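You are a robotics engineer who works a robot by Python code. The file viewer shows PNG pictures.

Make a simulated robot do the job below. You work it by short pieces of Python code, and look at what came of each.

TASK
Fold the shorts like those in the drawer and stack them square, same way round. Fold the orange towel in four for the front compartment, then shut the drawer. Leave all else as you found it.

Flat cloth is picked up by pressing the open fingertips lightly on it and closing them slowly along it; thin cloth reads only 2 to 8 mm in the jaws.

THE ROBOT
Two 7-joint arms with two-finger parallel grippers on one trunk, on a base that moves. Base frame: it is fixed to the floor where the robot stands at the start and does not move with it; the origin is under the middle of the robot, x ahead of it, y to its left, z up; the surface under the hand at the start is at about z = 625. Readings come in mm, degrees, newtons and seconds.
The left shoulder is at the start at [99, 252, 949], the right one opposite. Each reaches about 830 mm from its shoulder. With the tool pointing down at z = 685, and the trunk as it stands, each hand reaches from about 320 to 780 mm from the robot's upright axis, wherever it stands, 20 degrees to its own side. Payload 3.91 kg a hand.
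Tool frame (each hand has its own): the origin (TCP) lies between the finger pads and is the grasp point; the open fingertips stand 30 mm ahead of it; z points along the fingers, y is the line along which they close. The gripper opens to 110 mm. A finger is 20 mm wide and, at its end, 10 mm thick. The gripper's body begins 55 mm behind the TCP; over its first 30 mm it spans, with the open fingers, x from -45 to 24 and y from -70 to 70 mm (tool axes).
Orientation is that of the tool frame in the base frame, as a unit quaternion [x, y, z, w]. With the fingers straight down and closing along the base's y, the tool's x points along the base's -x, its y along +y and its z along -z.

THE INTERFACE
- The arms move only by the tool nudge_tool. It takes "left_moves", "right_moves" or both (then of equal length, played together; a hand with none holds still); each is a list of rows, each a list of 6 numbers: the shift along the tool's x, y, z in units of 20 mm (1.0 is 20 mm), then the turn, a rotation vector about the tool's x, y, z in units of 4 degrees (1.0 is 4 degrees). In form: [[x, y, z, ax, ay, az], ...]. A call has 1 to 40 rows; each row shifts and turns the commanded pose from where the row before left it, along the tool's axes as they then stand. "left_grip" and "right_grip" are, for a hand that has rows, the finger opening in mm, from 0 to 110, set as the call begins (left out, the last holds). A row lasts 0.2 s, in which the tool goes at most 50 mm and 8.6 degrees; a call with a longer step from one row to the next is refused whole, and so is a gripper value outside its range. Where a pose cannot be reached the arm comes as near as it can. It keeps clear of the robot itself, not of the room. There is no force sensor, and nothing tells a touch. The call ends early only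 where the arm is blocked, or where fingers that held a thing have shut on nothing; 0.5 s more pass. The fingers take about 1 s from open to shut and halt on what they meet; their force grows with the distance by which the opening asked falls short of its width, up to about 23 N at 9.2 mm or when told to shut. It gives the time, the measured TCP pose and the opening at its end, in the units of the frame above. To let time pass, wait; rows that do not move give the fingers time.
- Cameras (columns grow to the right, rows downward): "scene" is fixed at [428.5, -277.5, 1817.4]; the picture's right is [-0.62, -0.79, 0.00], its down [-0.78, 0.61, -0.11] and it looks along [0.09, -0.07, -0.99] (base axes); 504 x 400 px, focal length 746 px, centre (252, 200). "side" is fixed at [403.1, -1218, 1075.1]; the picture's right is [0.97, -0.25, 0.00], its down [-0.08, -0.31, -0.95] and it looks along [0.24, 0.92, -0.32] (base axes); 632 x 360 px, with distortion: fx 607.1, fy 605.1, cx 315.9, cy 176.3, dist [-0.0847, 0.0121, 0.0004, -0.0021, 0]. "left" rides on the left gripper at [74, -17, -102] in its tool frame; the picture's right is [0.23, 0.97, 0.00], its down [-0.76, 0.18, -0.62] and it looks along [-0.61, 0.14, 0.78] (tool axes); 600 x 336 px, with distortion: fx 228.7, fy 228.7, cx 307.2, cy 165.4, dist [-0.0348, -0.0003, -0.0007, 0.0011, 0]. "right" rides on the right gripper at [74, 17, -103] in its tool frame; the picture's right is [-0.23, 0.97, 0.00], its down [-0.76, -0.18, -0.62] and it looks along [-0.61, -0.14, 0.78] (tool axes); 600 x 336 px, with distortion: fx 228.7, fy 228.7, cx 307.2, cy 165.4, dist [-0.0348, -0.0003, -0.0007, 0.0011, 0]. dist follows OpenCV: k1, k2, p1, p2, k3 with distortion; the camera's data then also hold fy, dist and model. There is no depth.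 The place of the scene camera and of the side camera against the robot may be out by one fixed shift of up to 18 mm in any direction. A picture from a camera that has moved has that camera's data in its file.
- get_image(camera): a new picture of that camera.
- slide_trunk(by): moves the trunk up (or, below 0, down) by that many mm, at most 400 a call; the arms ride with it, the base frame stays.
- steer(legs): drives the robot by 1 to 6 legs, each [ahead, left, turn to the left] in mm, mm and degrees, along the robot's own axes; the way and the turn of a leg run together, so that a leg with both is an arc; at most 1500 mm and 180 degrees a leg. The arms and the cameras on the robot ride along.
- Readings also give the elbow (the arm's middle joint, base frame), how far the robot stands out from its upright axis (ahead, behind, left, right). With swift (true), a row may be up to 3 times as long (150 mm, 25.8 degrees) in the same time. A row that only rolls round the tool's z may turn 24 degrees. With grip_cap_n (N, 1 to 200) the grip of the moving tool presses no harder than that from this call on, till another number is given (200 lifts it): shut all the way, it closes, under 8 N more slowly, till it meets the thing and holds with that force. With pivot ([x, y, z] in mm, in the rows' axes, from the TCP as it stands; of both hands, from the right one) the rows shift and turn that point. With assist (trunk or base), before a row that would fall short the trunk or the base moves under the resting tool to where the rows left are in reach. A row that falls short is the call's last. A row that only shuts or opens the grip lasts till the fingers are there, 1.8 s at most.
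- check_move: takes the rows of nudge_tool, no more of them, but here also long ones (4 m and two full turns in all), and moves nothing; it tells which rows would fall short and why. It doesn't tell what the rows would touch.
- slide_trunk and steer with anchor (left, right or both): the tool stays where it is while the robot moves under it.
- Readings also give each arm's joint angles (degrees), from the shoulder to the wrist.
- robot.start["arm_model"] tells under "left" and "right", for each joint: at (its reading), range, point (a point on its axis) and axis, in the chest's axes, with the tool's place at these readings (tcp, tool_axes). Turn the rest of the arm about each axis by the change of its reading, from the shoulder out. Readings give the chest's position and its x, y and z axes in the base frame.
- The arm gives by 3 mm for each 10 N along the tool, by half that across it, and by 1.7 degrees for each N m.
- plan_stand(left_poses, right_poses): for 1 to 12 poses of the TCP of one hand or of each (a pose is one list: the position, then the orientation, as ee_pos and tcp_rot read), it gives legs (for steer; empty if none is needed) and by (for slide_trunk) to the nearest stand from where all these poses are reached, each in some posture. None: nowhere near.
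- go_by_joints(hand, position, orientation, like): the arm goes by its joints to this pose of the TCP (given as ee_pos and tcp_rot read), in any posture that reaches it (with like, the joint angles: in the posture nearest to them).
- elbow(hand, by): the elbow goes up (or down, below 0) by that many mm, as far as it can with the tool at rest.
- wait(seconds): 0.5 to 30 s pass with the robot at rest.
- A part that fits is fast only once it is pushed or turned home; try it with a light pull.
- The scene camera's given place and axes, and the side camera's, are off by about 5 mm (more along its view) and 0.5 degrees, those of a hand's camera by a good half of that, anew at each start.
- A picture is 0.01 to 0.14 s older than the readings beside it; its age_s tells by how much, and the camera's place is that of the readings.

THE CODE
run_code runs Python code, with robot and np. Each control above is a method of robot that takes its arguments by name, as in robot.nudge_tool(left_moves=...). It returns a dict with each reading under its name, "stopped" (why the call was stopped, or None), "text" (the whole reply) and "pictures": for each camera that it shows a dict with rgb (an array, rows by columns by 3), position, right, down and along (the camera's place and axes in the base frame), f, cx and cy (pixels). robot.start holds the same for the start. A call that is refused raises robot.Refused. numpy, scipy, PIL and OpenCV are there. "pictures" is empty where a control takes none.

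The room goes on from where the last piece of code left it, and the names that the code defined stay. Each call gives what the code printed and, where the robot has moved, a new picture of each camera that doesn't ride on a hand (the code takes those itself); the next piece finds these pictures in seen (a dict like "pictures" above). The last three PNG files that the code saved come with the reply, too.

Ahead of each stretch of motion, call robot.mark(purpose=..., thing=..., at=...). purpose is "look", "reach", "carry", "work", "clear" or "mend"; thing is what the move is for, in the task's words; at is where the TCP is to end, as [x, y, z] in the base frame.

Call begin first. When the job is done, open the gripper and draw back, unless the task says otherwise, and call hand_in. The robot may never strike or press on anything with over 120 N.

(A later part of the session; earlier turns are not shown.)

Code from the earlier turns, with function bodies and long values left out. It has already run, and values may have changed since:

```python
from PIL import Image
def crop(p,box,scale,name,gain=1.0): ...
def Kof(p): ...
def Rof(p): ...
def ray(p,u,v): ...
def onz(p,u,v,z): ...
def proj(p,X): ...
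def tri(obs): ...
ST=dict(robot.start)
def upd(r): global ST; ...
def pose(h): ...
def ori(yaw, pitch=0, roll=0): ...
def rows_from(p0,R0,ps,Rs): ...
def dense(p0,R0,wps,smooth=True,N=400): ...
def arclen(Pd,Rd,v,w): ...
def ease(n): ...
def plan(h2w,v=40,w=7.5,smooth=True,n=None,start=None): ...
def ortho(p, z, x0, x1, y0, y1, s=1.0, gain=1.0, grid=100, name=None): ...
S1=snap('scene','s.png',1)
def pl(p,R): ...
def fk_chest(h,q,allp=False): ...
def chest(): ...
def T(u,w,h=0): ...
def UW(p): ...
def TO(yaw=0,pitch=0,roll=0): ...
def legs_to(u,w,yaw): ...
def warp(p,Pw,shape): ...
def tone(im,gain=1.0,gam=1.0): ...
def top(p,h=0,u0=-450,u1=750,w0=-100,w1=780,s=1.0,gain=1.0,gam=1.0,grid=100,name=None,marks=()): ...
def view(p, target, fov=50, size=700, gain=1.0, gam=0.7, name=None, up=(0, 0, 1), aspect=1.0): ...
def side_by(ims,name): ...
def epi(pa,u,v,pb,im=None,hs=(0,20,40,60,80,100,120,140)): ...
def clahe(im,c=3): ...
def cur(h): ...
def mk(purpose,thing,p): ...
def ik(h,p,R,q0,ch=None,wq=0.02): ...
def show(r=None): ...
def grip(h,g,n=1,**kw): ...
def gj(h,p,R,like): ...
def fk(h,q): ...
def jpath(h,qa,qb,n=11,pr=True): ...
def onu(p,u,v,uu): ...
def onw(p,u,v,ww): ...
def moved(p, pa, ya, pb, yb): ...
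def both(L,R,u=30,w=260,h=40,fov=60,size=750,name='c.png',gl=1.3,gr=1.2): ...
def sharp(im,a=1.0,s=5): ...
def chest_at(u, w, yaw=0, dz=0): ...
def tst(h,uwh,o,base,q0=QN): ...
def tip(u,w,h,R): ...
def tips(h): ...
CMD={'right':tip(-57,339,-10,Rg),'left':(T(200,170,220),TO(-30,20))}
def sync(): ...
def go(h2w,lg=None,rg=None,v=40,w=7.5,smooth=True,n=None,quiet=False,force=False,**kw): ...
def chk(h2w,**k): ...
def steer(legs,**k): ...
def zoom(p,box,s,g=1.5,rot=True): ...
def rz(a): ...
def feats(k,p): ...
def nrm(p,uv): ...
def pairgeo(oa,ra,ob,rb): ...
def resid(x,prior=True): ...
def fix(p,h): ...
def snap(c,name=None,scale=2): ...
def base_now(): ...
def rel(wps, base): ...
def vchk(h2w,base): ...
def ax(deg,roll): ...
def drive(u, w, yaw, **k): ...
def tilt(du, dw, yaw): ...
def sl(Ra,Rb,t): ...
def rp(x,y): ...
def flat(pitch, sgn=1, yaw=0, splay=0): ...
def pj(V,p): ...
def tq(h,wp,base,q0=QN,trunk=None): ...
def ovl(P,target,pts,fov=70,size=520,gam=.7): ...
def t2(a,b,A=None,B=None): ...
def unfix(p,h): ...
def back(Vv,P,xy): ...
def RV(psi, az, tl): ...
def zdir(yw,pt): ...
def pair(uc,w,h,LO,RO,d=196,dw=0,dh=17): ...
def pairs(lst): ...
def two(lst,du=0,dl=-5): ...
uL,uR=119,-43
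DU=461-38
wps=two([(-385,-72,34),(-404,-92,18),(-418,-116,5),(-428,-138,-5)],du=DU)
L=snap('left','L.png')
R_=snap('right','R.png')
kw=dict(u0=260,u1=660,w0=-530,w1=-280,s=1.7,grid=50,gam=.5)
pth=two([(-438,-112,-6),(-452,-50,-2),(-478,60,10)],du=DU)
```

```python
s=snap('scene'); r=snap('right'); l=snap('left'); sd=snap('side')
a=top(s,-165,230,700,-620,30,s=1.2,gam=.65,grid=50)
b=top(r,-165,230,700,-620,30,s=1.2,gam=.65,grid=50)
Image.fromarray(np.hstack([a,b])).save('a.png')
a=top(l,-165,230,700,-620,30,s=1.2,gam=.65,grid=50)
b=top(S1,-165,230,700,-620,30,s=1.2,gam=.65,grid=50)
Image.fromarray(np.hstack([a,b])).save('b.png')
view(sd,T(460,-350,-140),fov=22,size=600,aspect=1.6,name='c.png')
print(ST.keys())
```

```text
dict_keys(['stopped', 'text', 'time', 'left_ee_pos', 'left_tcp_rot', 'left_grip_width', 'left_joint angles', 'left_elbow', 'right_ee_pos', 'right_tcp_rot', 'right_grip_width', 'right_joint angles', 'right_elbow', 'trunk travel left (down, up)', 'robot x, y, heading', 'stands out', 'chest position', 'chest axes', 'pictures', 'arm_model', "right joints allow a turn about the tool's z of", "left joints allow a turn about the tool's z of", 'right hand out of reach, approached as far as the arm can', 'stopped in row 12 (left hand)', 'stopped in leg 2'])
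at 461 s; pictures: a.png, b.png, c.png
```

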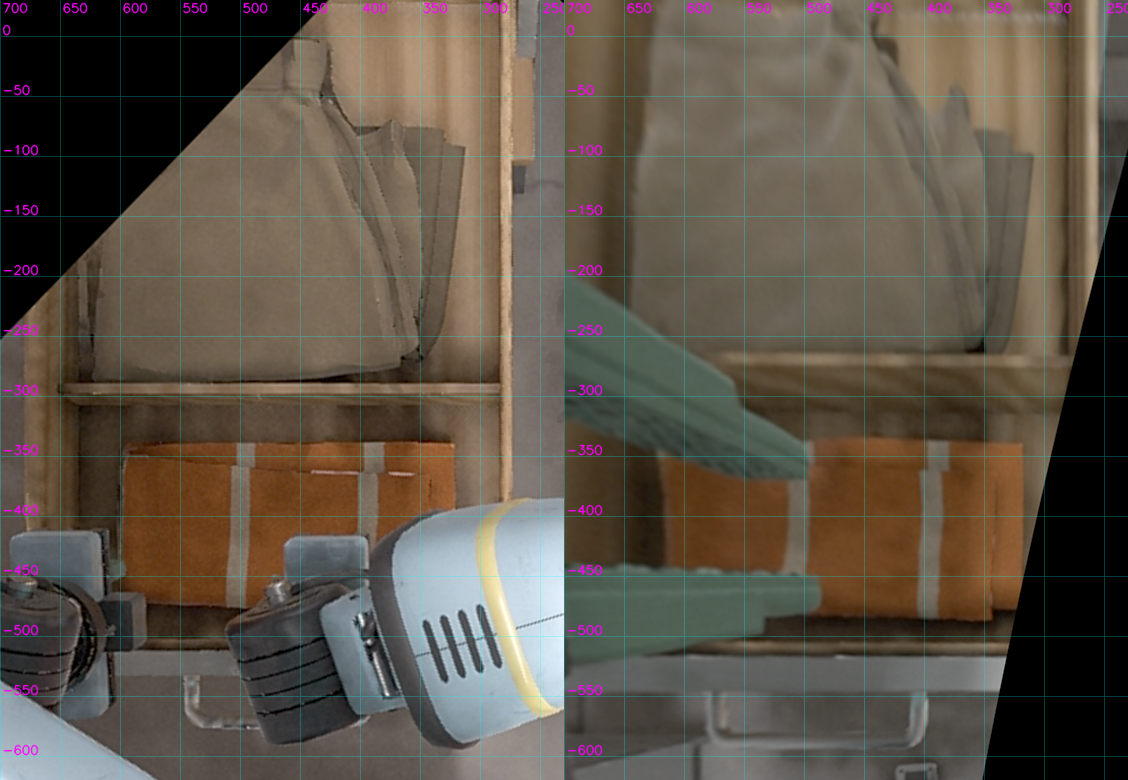

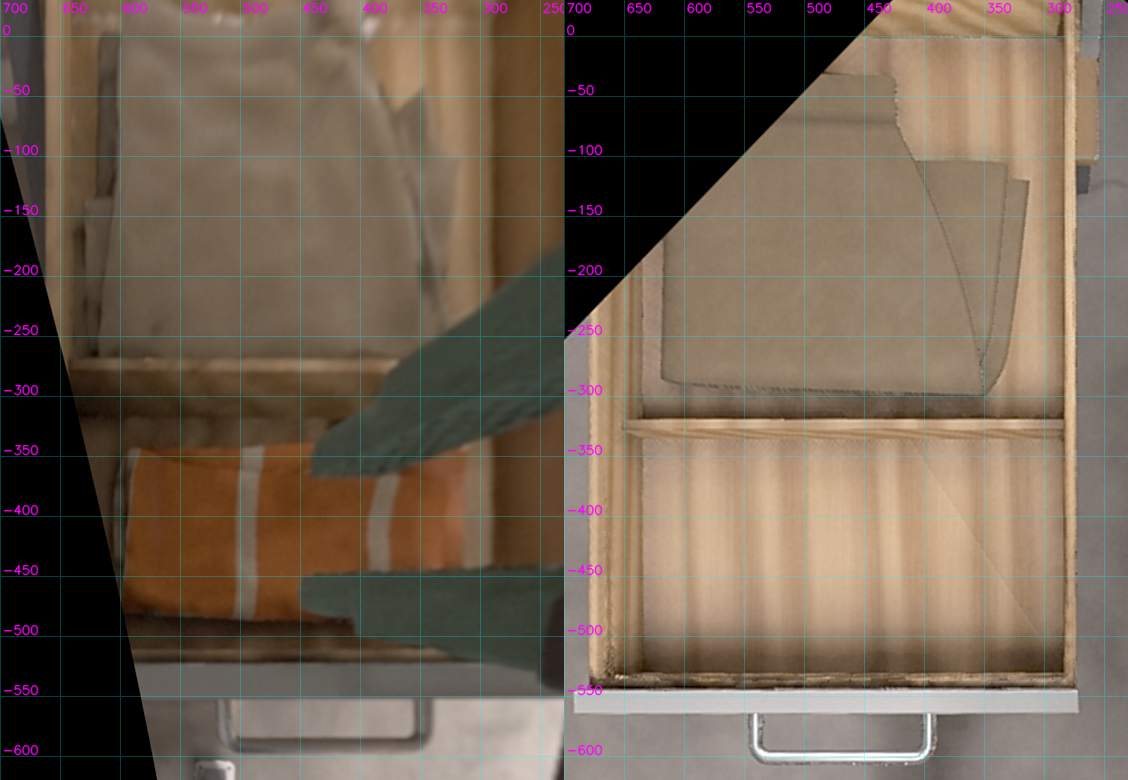

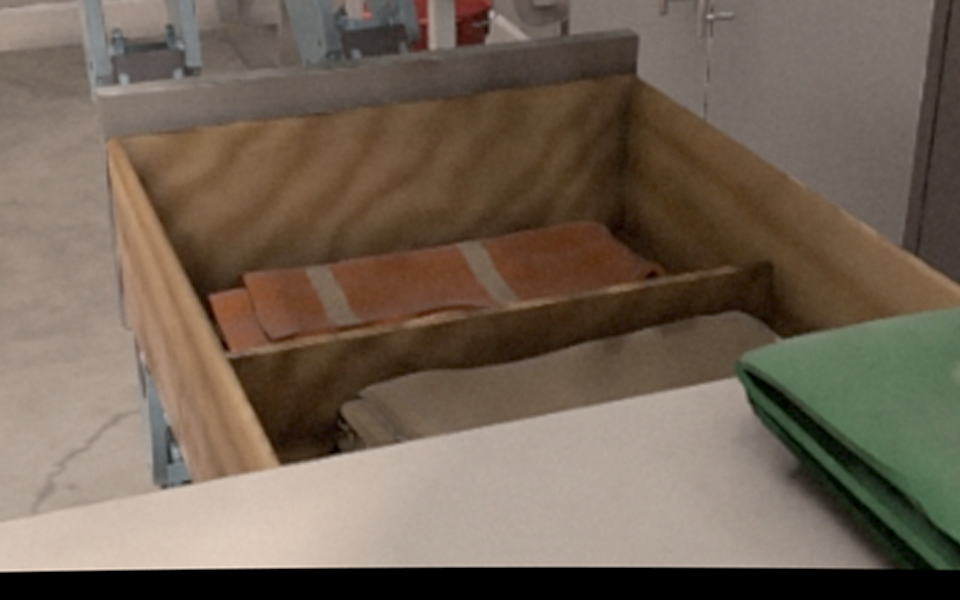

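```python
print(ST['stands out'],UW(np.array(ST['chest position'])),ST['chest axes'])
def ck(h2w,v=40):
    a=plan(h2w,v=v,w=7.5,smooth=True,n=None,start=CMD)
    print(len(a[list(h2w)[0]+'_moves']), robot.check_move(**{k:x[:40] for k,x in a.items()})['text'][:700]); 
for u in (420,380):
  for p0 in (10,20):
    print(u,p0)
    ck({'right':[tip(u,-550,15,flat(p0,-1)),tip(u,-566,-65,flat(p0,-1)),tip(u,-400,-68,flat(35,-1)),tip(u,-250,-70,flat(55,-1)),tip(u,30,-70,flat(62,-1))]})
```

```text
[430.0, 290.0, 430.0, 430.0] [ 457.1 -809.6  352.5] [[0.1034, -0.894, -0.4359], [0.9934, 0.1149, -0.0001], [0.0502, -0.433, 0.9]]
420 10
21 right hand would fall short: row 18, 19, 20, 21 (row 18: the arm is stretched; short by 13.0 mm and 0.0 degrees; the last pose is in reach with the trunk moved by -300.0 mm; with assist the robot looks for a place from which the rows are in reach)
420 20
21 right hand would fall short: row 18, 19, 20, 21 (row 18: the arm is stretched; short by 14.0 mm and 0.0 degrees; the last pose is in reach with the trunk moved by -300.0 mm; with assist the robot looks for a place from which the rows are in reach)
380 10
21 right hand would fall short: row 19, 20, 21 (row 19: the arm is stretched; short by 39.0 mm and 1.0 degrees; the last pose is in reach with the trunk moved by -150.0 mm; with assist the robot looks for a place from which the rows are in reach)
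380 20
21 right hand would fall short: row 19, 20, 21 (row 19: the arm is stretched; short by 39.0 mm and 1.0 degrees; the last pose is in reach with the trunk moved by -150.0 mm; with assist the robot looks for a place from which the rows are in reach)
at 461 s; pictures: scene, side
```

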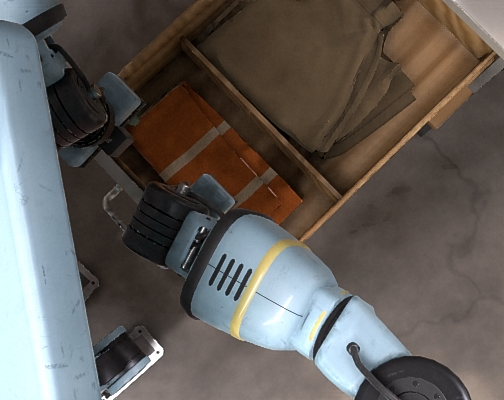

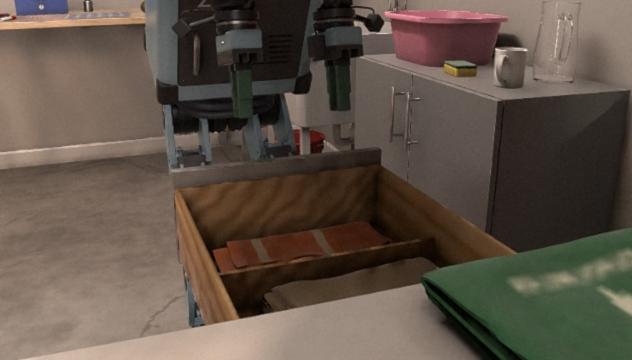

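```python
U=410
pr=[tip(400,-545,30,flat(13,-1)),tip(U,-563,-15,flat(17,-1)),tip(U,-558,-66,flat(22,-1))]
pl=[tip(670,-520,110,flat(15,1))]
mk('reach','drawer',pr[-1][0])
go({'right':pr,'left':pl},lg=70,rg=0,v=30)
r=snap('right','r.png'); s=snap('scene','s.png')
print(tips('right'))
```

```text
Traceback (most recent call last):
  File "code191", line 5, in <module>
    go({'right':pr,'left':pl},lg=70,rg=0,v=30)
    ~~^^^^^^^^^^^^^^^^^^^^^^^^^^^^^^^^^^^^^^^^
  File "code35", line 10, in go
    if 'every row is in reach' not in c['text'] or 'short' in c['text']: raise RuntimeError(c['text'])
                                                                         ^^^^^^^^^^^^^^^^^^^^^^^^^^^^^
RuntimeError: left hand would fall short: row 6, 7, 8 (row 6: joint 4 at its end (1 is at the shoulder); short by 23.0 mm and 1.0 degrees; the last pose is in reach with the trunk moved by 100.0 mm; with assist the robot looks for a place from which the rows are in reach)
at 461 s; pictures: scene, side
```

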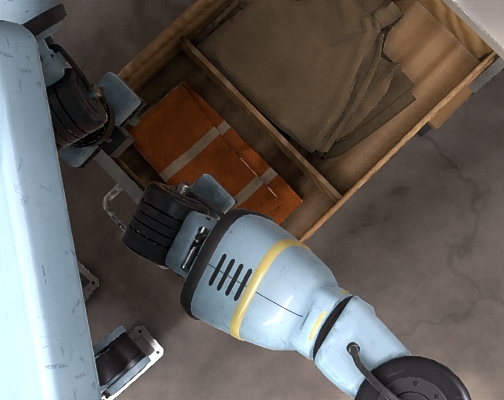

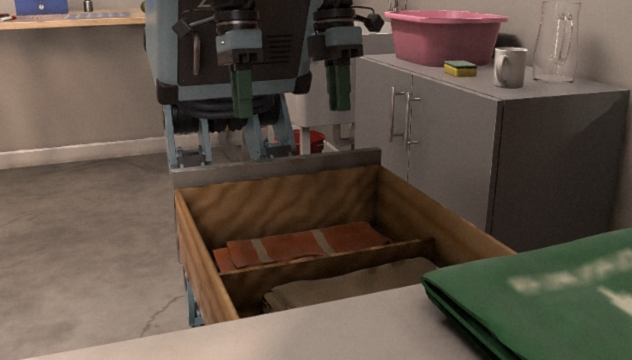

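```python
pl=[tip(625,-472,65,flat(10,1))]
mk('reach','drawer',pr[-1][0])
go({'right':pr,'left':pl},lg=70,rg=0,v=30)
r=snap('right','r.png'); s=snap('scene','s.png')
print(tips('right'))
```

```text
left uwh [ 624.5 -476.6   94.9] z [-0.0, 0.18, -0.98] y [-0.0, 0.98, 0.18] grip 70.2 q [133.0, 40.0, -122.0, 135.0, 74.0, -67.0, 6.0] elb [ 905.4 -532.4  408.2]
right uwh [ 409.5 -569.1  -38.4] z [-0.0, 0.37, -0.93] y [-0.0, -0.93, -0.37] grip 0.0 q [109.0, 4.0, -131.0, 130.0, 41.0, -82.0, 51.0] elb [ 205.5 -458.7  283. ]
t 463.1 base [ 458.  -850.7] 0.6 trunk [-408.0, 106.0] stopped None
off cmd {'right': [-0.5, 0.1, -0.2], 'left': [-0.5, 0.6, 0.4]}
[ 409.5 -558.   -66.3]
at 463 s; pictures: scene, side, r.png, s.png
```

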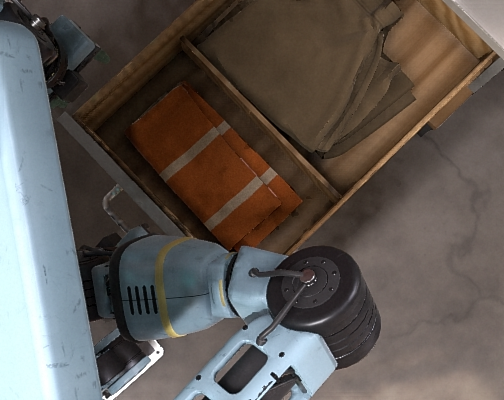

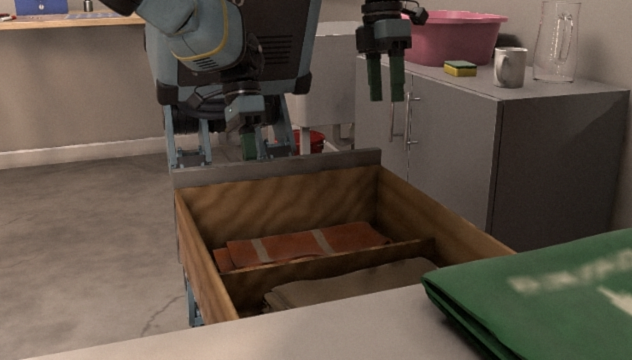

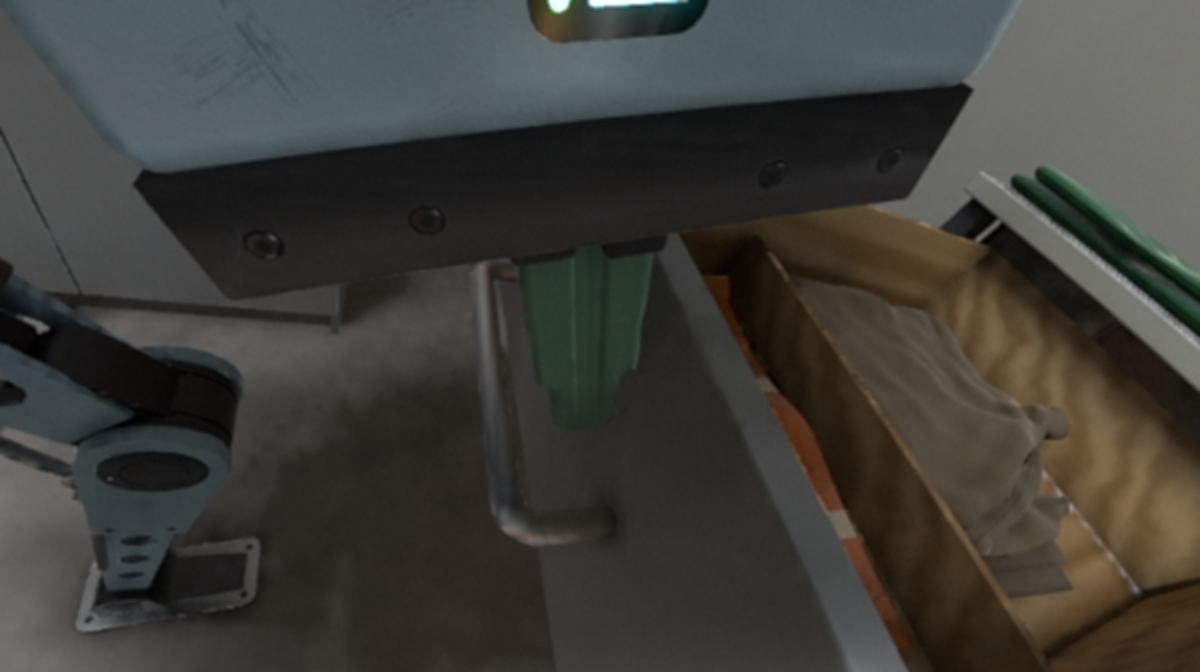

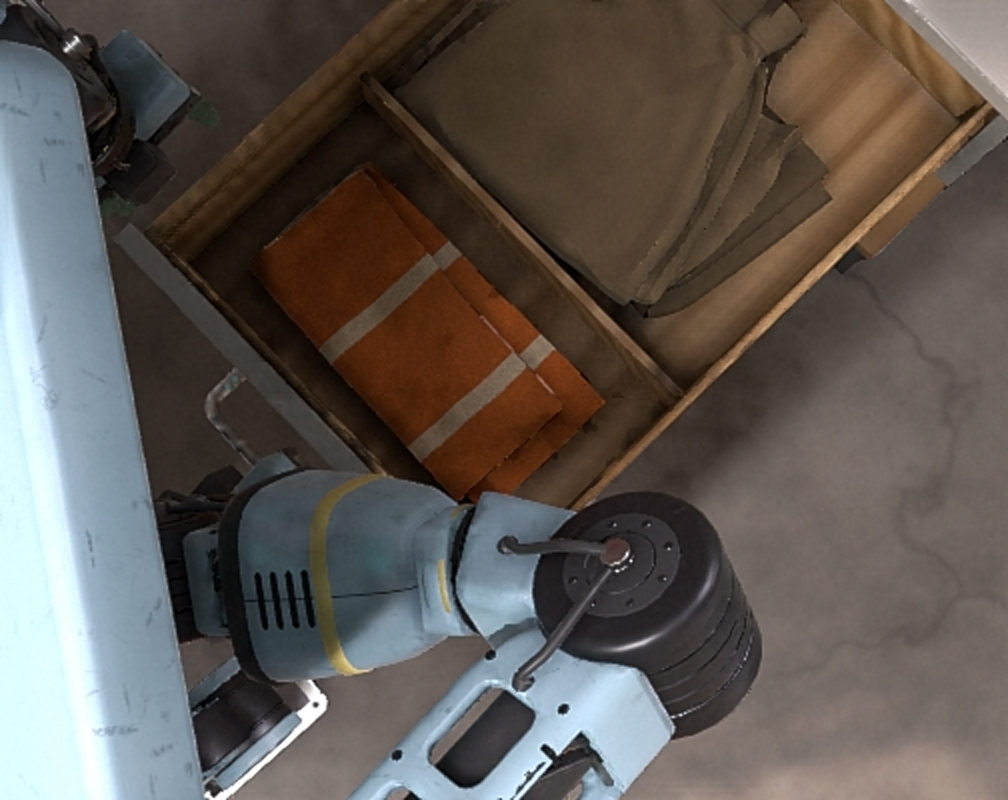

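```python
pr=[tip(U,-480,-66,flat(28,-1)),tip(U,-340,-68,flat(42,-1)),tip(U,-200,-70,flat(56,-1))]
mk('work','drawer',pr[-1][0])
go({'right':pr},v=22)
r=snap('right','r.png'); l=snap('left','l.png')
print(tips('right'))
```

```text
left uwh [ 623.7 -477.8   95.2] z [0.0, 0.18, -0.98] y [-0.0, 0.98, 0.18] grip 70.2 q [133.0, 40.0, -122.0, 135.0, 74.0, -67.0, 6.0] elb [ 904.3 -532.2  408. ]
right uwh [ 407.4 -231.9  -52.9] z [-0.01, 0.83, -0.56] y [-0.0, -0.56, -0.83] grip 0.0 q [101.0, 10.0, -123.0, 78.0, 13.0, -61.0, 26.0] elb [ 177.5 -470.6  241.1]
t 467.1 base [ 458.  -850.7] 0.6 trunk [-408.0, 106.0] stopped None
off cmd {'right': [-2.6, -7.0, 0.3]}
[ 407.2 -207.1  -69.8]
at 467 s; pictures: scene, side, r.png, l.png
```

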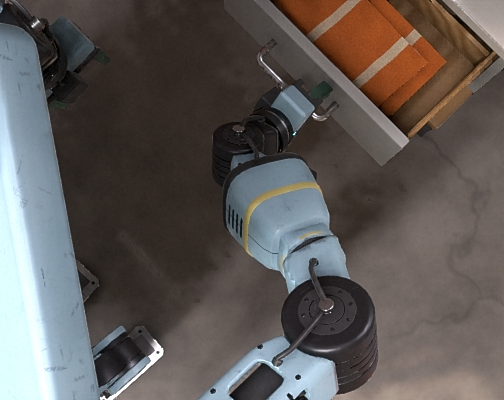

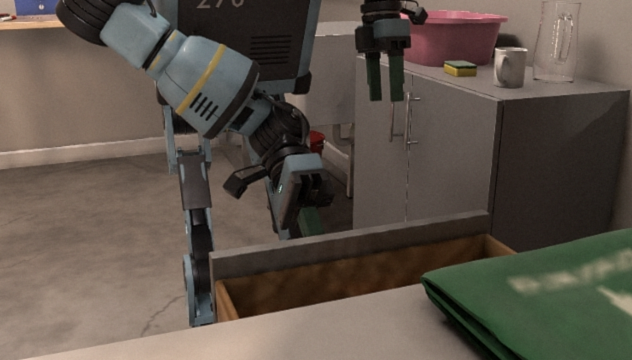

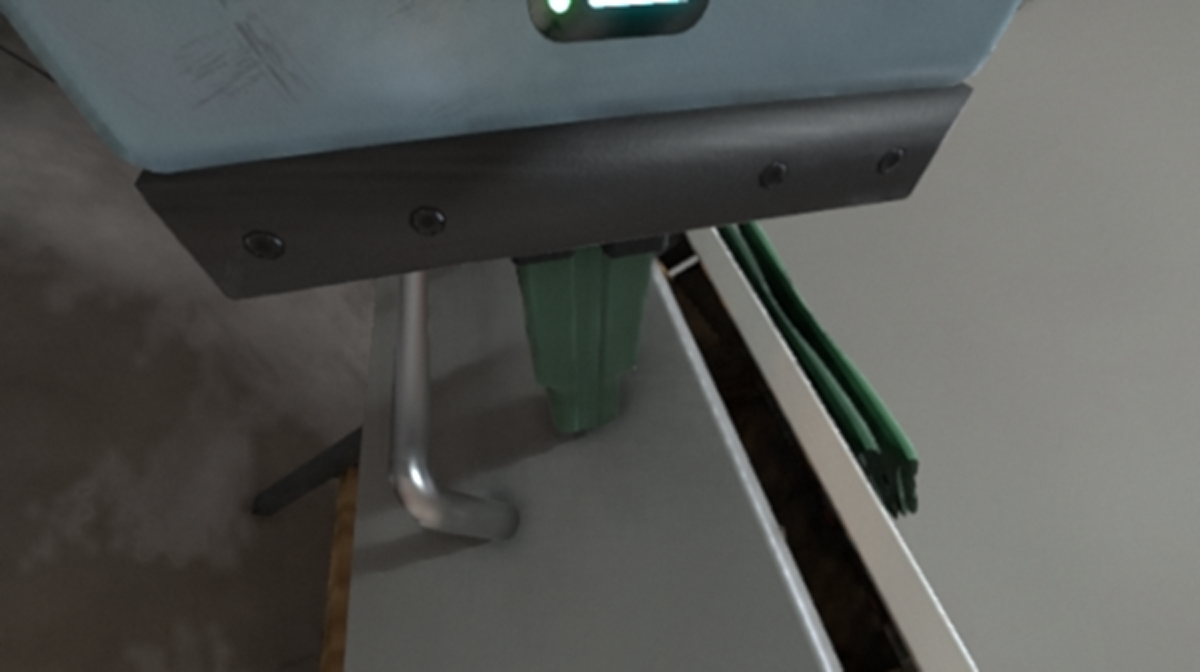

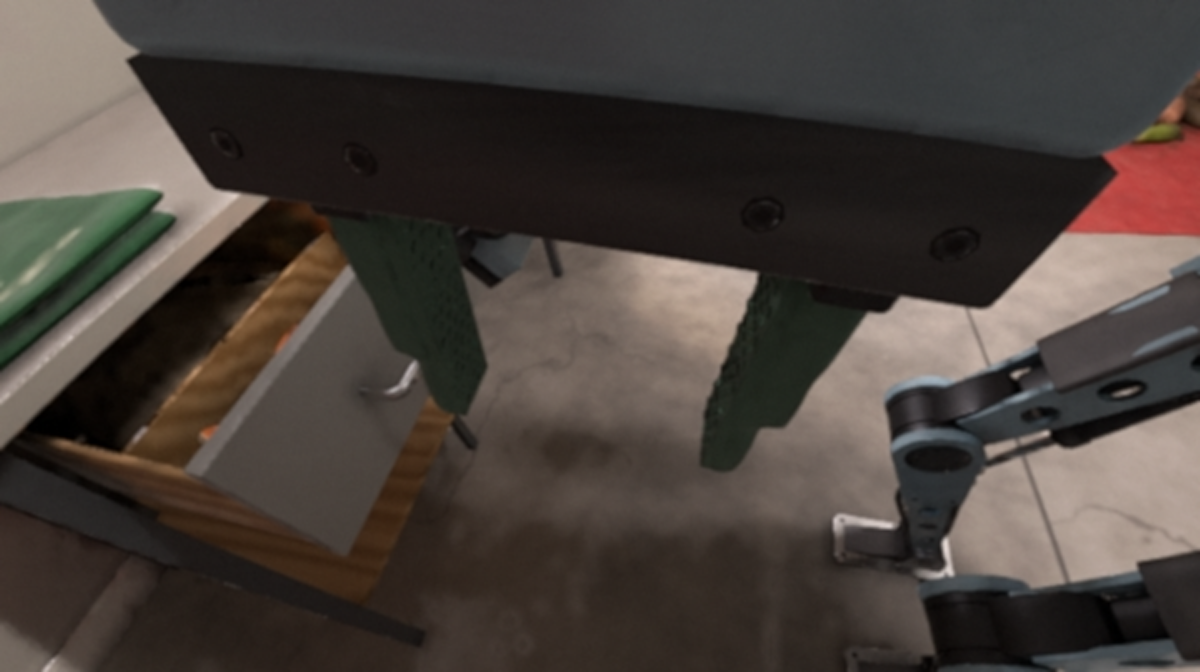

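```python
mk('work','drawer',pose('right')[0])
r=drive(458,-680,0.6,anchor='right')
show(); print(tips('right'),tips('left'))
s=snap('scene'); r=snap('right'); l=snap('left','l.png')
a=top(s,-37,150,560,-300,100,s=2,gam=.65,grid=50,name='a.png')
view(r,T(420,-30,-60),fov=70,size=700,aspect=1.3,name='b.png',gam=.55)
```

```text
left uwh [ 622.  -303.1   94.7] z [-0.0, 0.18, -0.98] y [-0.01, 0.98, 0.18] grip 70.2 q [133.0, 40.0, -122.0, 135.0, 74.0, -67.0, 6.0] elb [ 902.5 -355.8  408. ]
right uwh [ 406.9 -230.6  -52.7] z [-0.0, 0.82, -0.57] y [-0.0, -0.57, -0.82] grip 0.0 q [98.0, 12.0, -127.0, 109.0, 6.0, -90.0, 37.0] elb [ 158.1 -309.7  220.9]
t 471.1 base [ 453.1 -680.9] 0.3 trunk [-408.0, 106.0] stopped None
left uwh [ 622.  -303.1   94.7] z [-0.0, 0.18, -0.98] y [-0.01, 0.98, 0.18] grip 70.2 q [133.0, 40.0, -122.0, 135.0, 74.0, -67.0, 6.0] elb [ 902.5 -355.8  408. ]
right uwh [ 406.9 -230.6  -52.7] z [-0.0, 0.82, -0.57] y [-0.0, -0.57, -0.82] grip 0.0 q [98.0, 12.0, -127.0, 109.0, 6.0, -90.0, 37.0] elb [ 158.1 -309.7  220.9]
t 471.1 base [ 453.1 -680.9] 0.3 trunk [-408.0, 106.0] stopped None
[ 406.9 -205.8  -69.7] [ 622.  -297.8   65.2]
at 471 s; pictures: scene, side, l.png, a.png, b.png
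```

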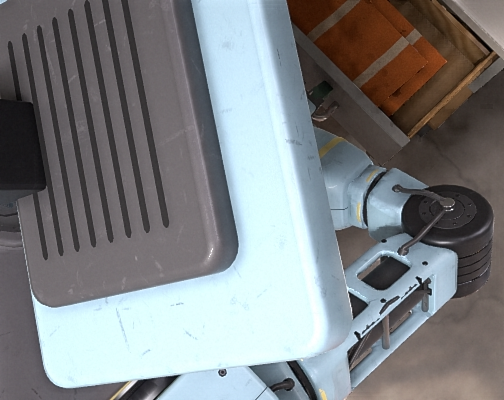

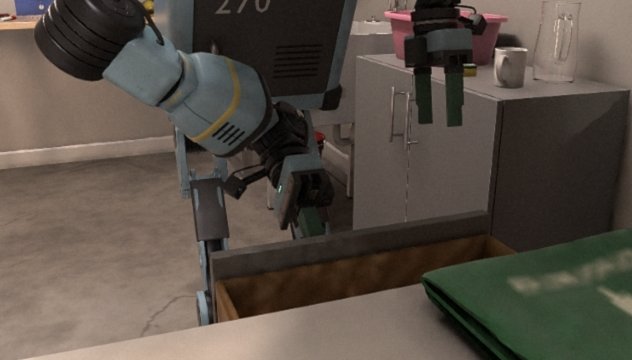

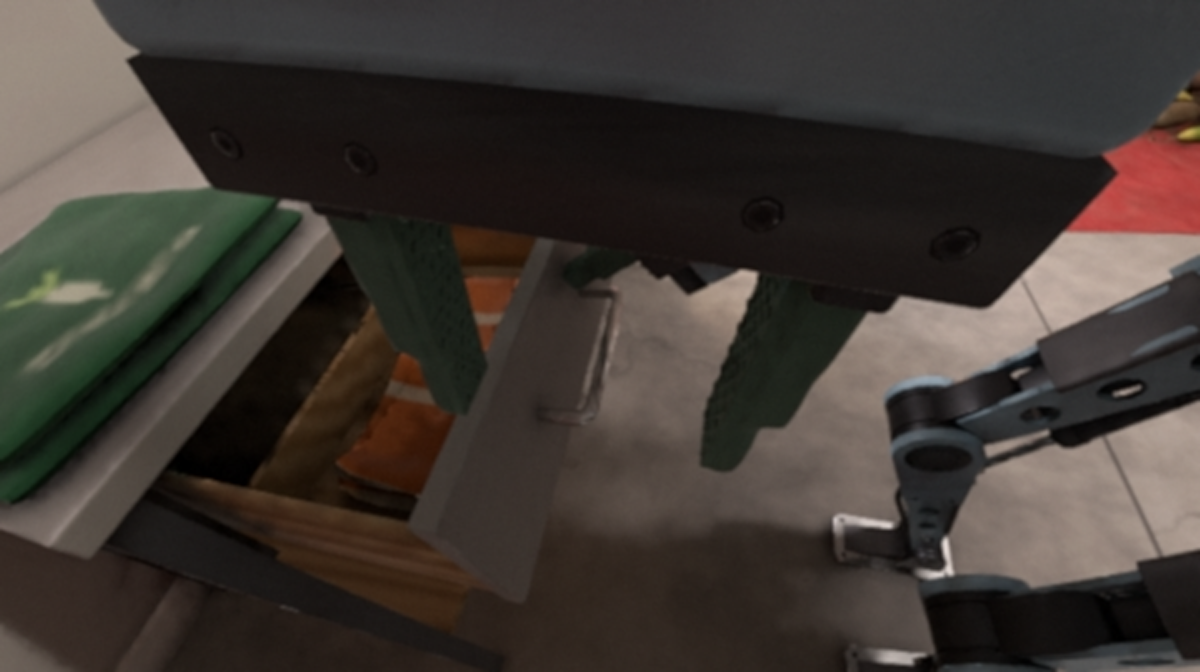

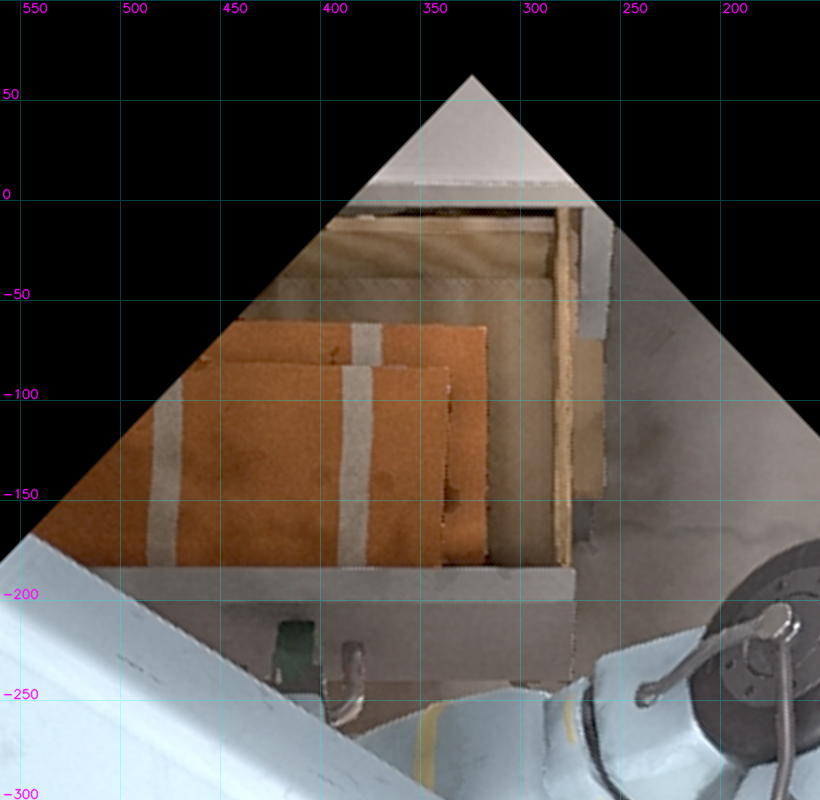

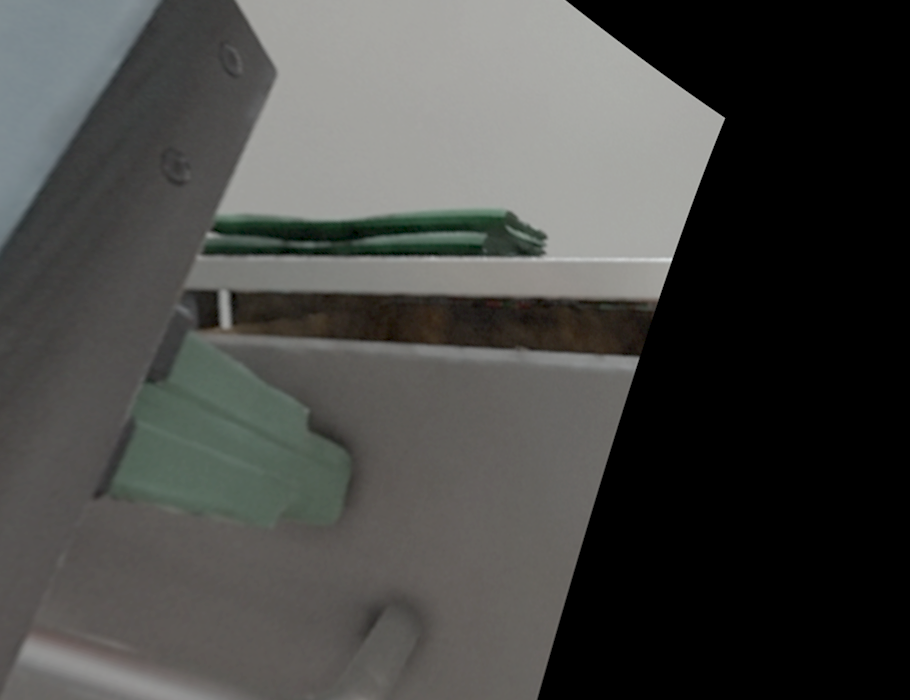

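```python
R1=flat(68,-1)
mk('work','drawer',tip(U,5,-72,R1)[0])
go({'right':[tip(U,-25,-72,R1)]},v=22)
print(tips('right'))
s=snap('scene'); r=snap('right','r.png'); l=snap('left','l.png')
a=top(s,-37,150,560,-200,100,s=2,gam=.65,grid=50,name='a.png')
```

```text
left uwh [ 621.  -303.7   95. ] z [0.0, 0.18, -0.98] y [-0.01, 0.98, 0.18] grip 70.2 q [133.0, 40.0, -122.0, 135.0, 74.0, -67.0, 6.0] elb [ 902.6 -355.7  406.8]
right uwh [405.8 -58.3 -59.6] z [-0.01, 0.93, -0.37] y [0.0, -0.37, -0.93] grip 0.0 q [95.0, 8.0, -123.0, 74.0, -3.0, -68.0, 34.0] elb [ 184.5 -311.   208. ]
t 473.5 base [ 453. -681.] 0.2 trunk [-408.0, 106.0] stopped None
off cmd {'right': [-4.2, -5.5, 1.2]}
[405.5 -30.5 -70.8]
at 474 s; pictures: scene, side, r.png, l.png, a.png
```

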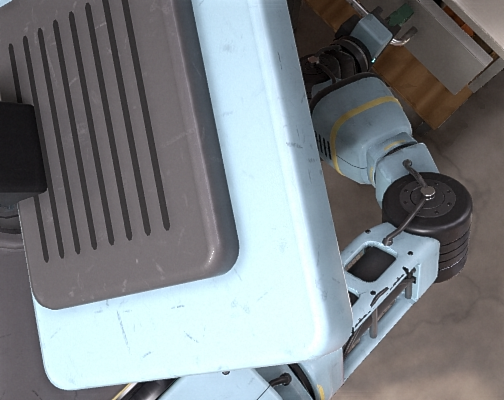

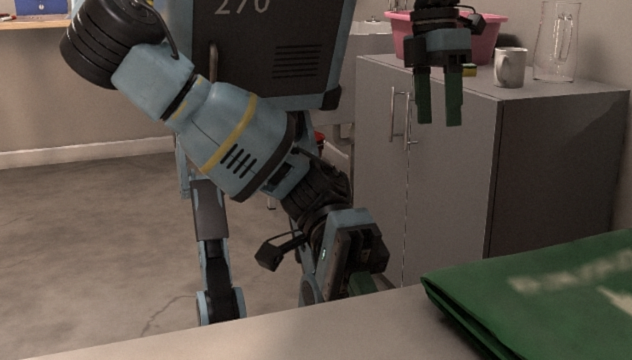

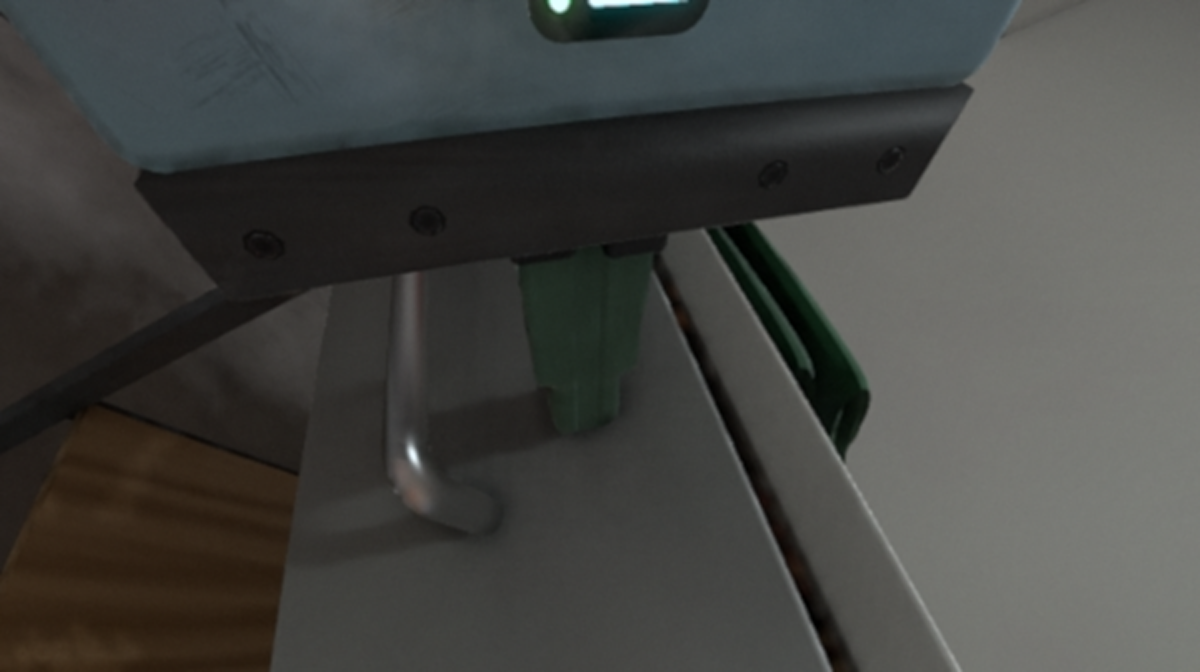

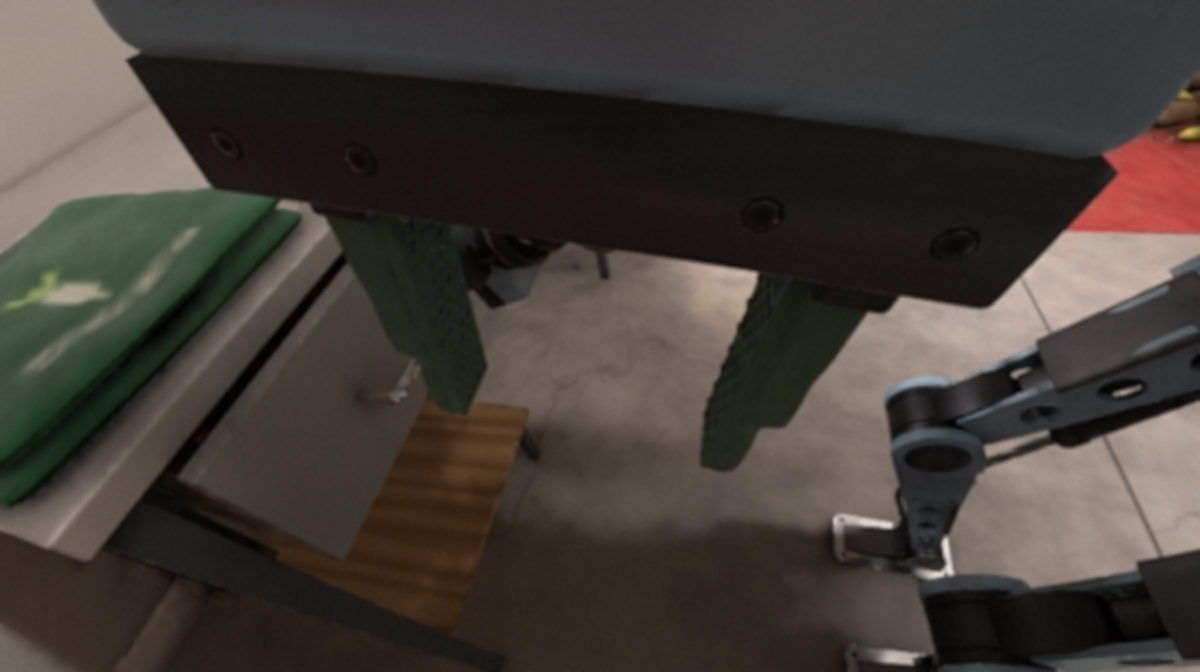

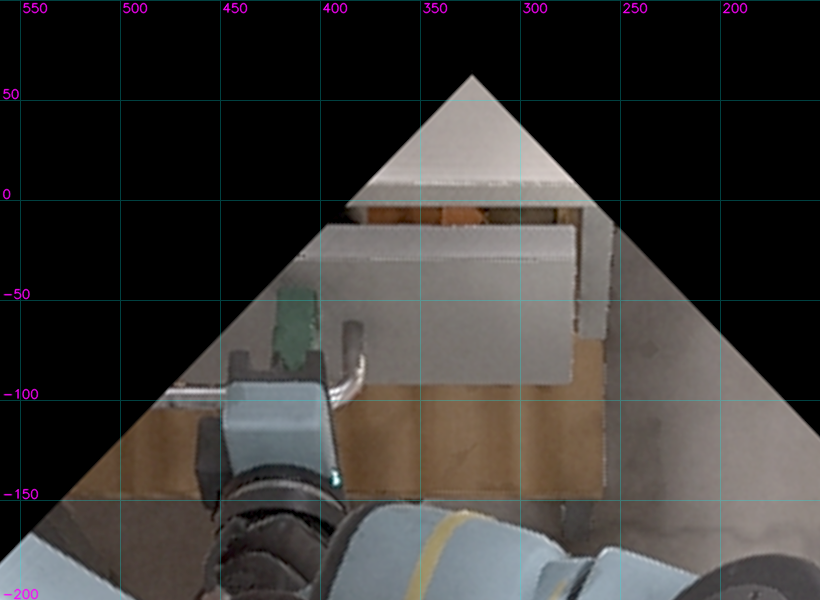

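```python
go({'right':[tip(U,6,-72,R1)]},v=9)
print(tips('right'))
s=snap('scene'); r=snap('right','r.png'); l=snap('left','l.png')
a=top(s,-37,150,560,-200,100,s=2,gam=.65,grid=50,name='a.png')
```

```text
STOPPED stopped in row 5 (right hand): the arm was blocked; the commanded pose is now the measured one
left uwh [ 621.5 -303.9   95.1] z [0.0, 0.18, -0.98] y [-0.01, 0.98, 0.18] grip 70.2 q [133.0, 40.0, -122.0, 135.0, 74.0, -67.0, 6.0] elb [ 903.6 -355.5  408.1]
right uwh [406.1 -52.5 -59.7] z [-0.02, 0.93, -0.37] y [-0.0, -0.37, -0.93] grip 0.5 q [95.0, 8.0, -123.0, 73.0, -3.0, -67.0, 34.0] elb [ 187.5 -310.6  208.1]
t 474.9 base [ 455.1 -677.8] 0.3 trunk [-408.0, 106.0] stopped stopped in row 5 (right hand): the arm was blocked; the commanded pose is now the measured one
Traceback (most recent call last):
  File "code196", line 1, in <module>
    go({'right':[tip(U,6,-72,R1)]},v=9)
    ~~^^^^^^^^^^^^^^^^^^^^^^^^^^^^^^^^^
  File "code35", line 16, in go
    if r['stopped']: print('STOPPED',r['stopped']); sync(); show(); raise RuntimeError('stopped')
                                                                    ^^^^^^^^^^^^^^^^^^^^^^^^^^^^^
RuntimeError: stopped
at 475 s; pictures: scene, side
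```

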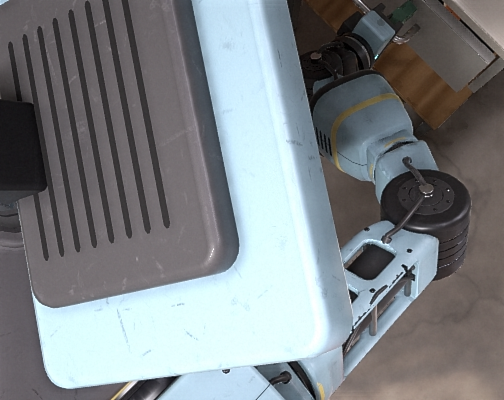

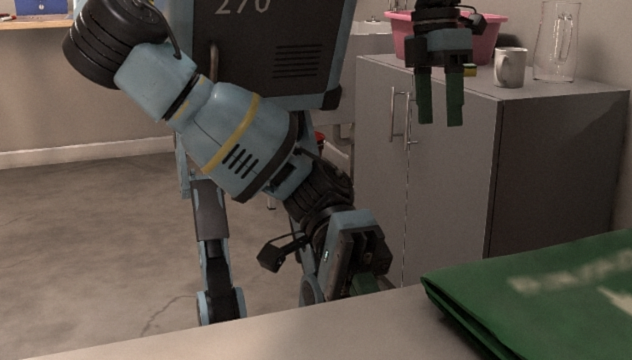

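```python
print(tips('right')); print(ST['text'][:1500])
s2=snap('scene'); r2=snap('right','r.png'); l2=snap('left','l.png')
a=top(s,-37,200,460,-160,60,s=2.4,gam=.65,grid=20)
b=top(s2,-37,200,460,-160,60,s=2.4,gam=.65,grid=20)
Image.fromarray(np.hstack([a,b])).save('a.png')
```

```text
[405.6 -24.7 -70.9]
time: 474.9
left_ee_pos: [787.6, -429.9, 898.1]
left_tcp_rot: [0.995, 0.046, 0.005, 0.09]
left_grip_width: 70.2
left_joint angles: [133.1, 39.6, -121.7, 134.6, 74.0, -66.9, 5.9]
left_elbow: [1063.0, -350.0, 1211.1]
right_ee_pos: [598.7, -701.7, 743.3]
right_tcp_rot: [-0.039, 0.828, -0.56, 0.021]
right_grip_width: 0.5
right_joint angles: [94.9, 7.7, -122.7, 72.9, -2.9, -66.9, 33.5]
right_elbow: [355.1, -467.0, 1011.1]
right joints allow a turn about the tool's z of: [210.0, -220.0]
trunk travel left (down, up): [-408.0, 106.0]
robot x, y, heading: [584.3, -74.7, -83.9]
stands out: [660.0, 290.0, 520.0, 350.0]
chest position: [589.4, -113.9, 1154.3]
chest axes: [[0.0974, -0.8947, -0.4358], [0.9942, 0.1079, 0.0005], [0.0466, -0.4334, 0.9]]
stopped in row 5 (right hand): the arm was blocked; the commanded pose is now the measured one
at 475 s; pictures: r.png, l.png, a.png
```

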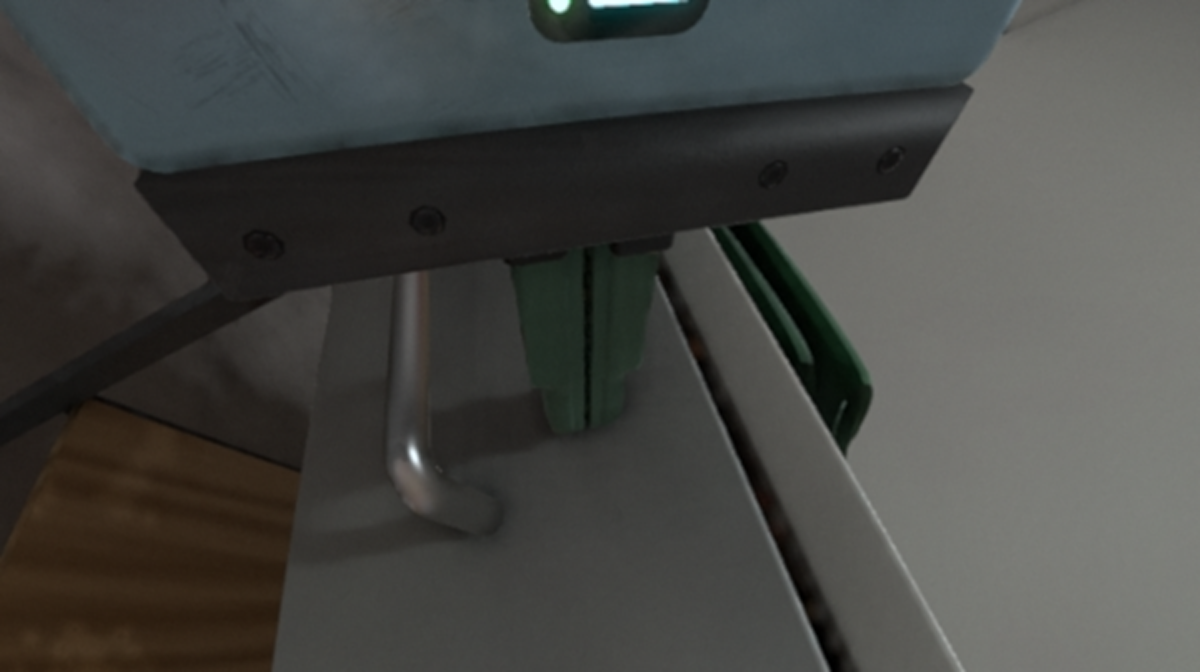

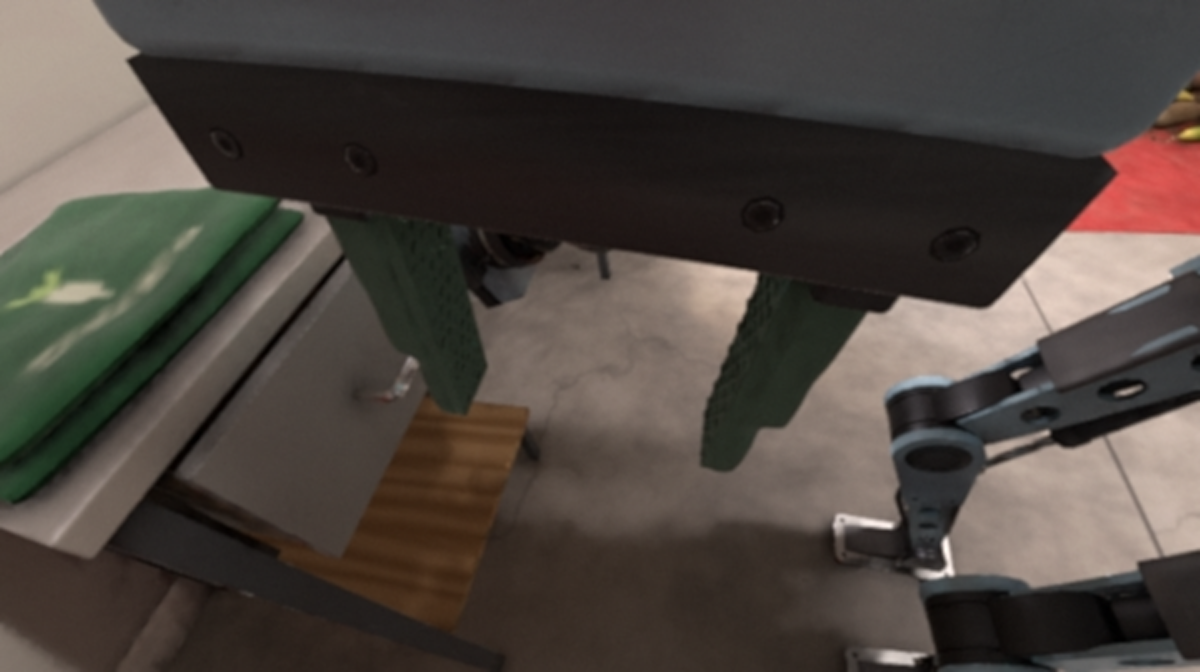

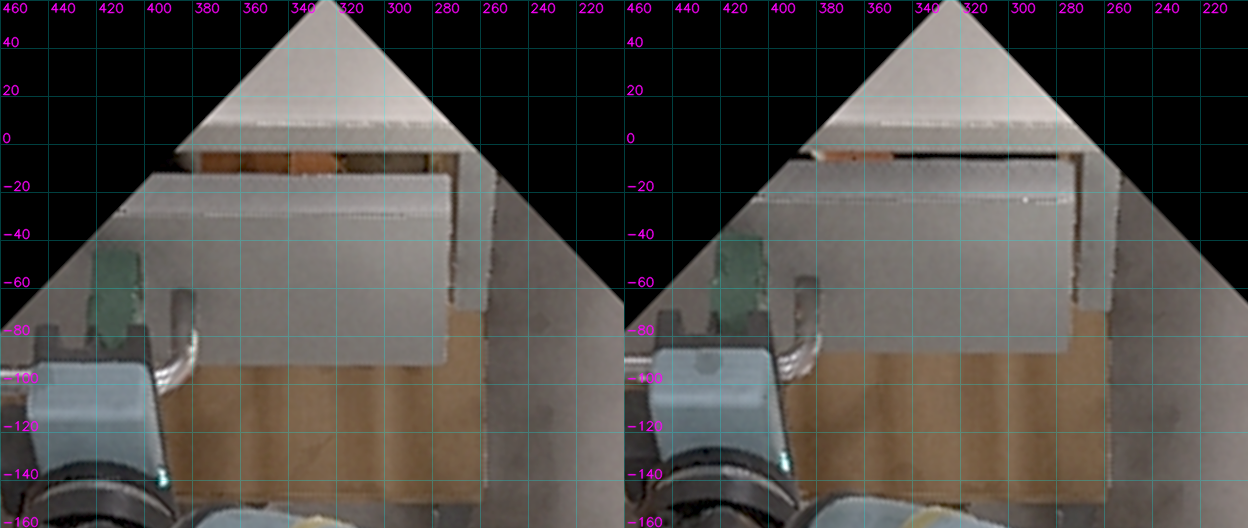

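```python
c=UW(np.array(s2['position'])); print(c)
def true_w(wp,h): return c[1]+(wp-c[1])*(c[2]-h)/(c[2]+37)
print('table top edge',true_w(9.5,0),'table under edge',true_w(-3,-23))
print('panel back',true_w(-6.3,-37),'front',true_w(-23.3,-37))
for hb in (-190,-200,-210): print(hb,'panel bottom',true_w(-86,hb),'cheek bottom',true_w(-69.3,hb))
view(l2,T(650,-10,-110),fov=40,size=700,name='a.png',gam=.5)
view(s2,T(275,-10,-110),fov=7,size=700,name='b.png',gam=.6)
print(UW(np.array(l2['position'])))
```

```text
[ 279.6 -491.8 1014.4]
table top edge -8.139906703220447 table under edge -9.508114552764255
panel back -6.300000000000011 front -23.30000000000001
-190 panel bottom -26.95378671711336 cheek bottom -7.823598396778607
-200 panel bottom -23.09455709078094 cheek bottom -3.8055329325158027
-210 panel bottom -19.23532746444846 cheek bottom 0.21253253174705833
[ 695.7 -338.3  192.7]
at 475 s; pictures: a.png, b.png
```

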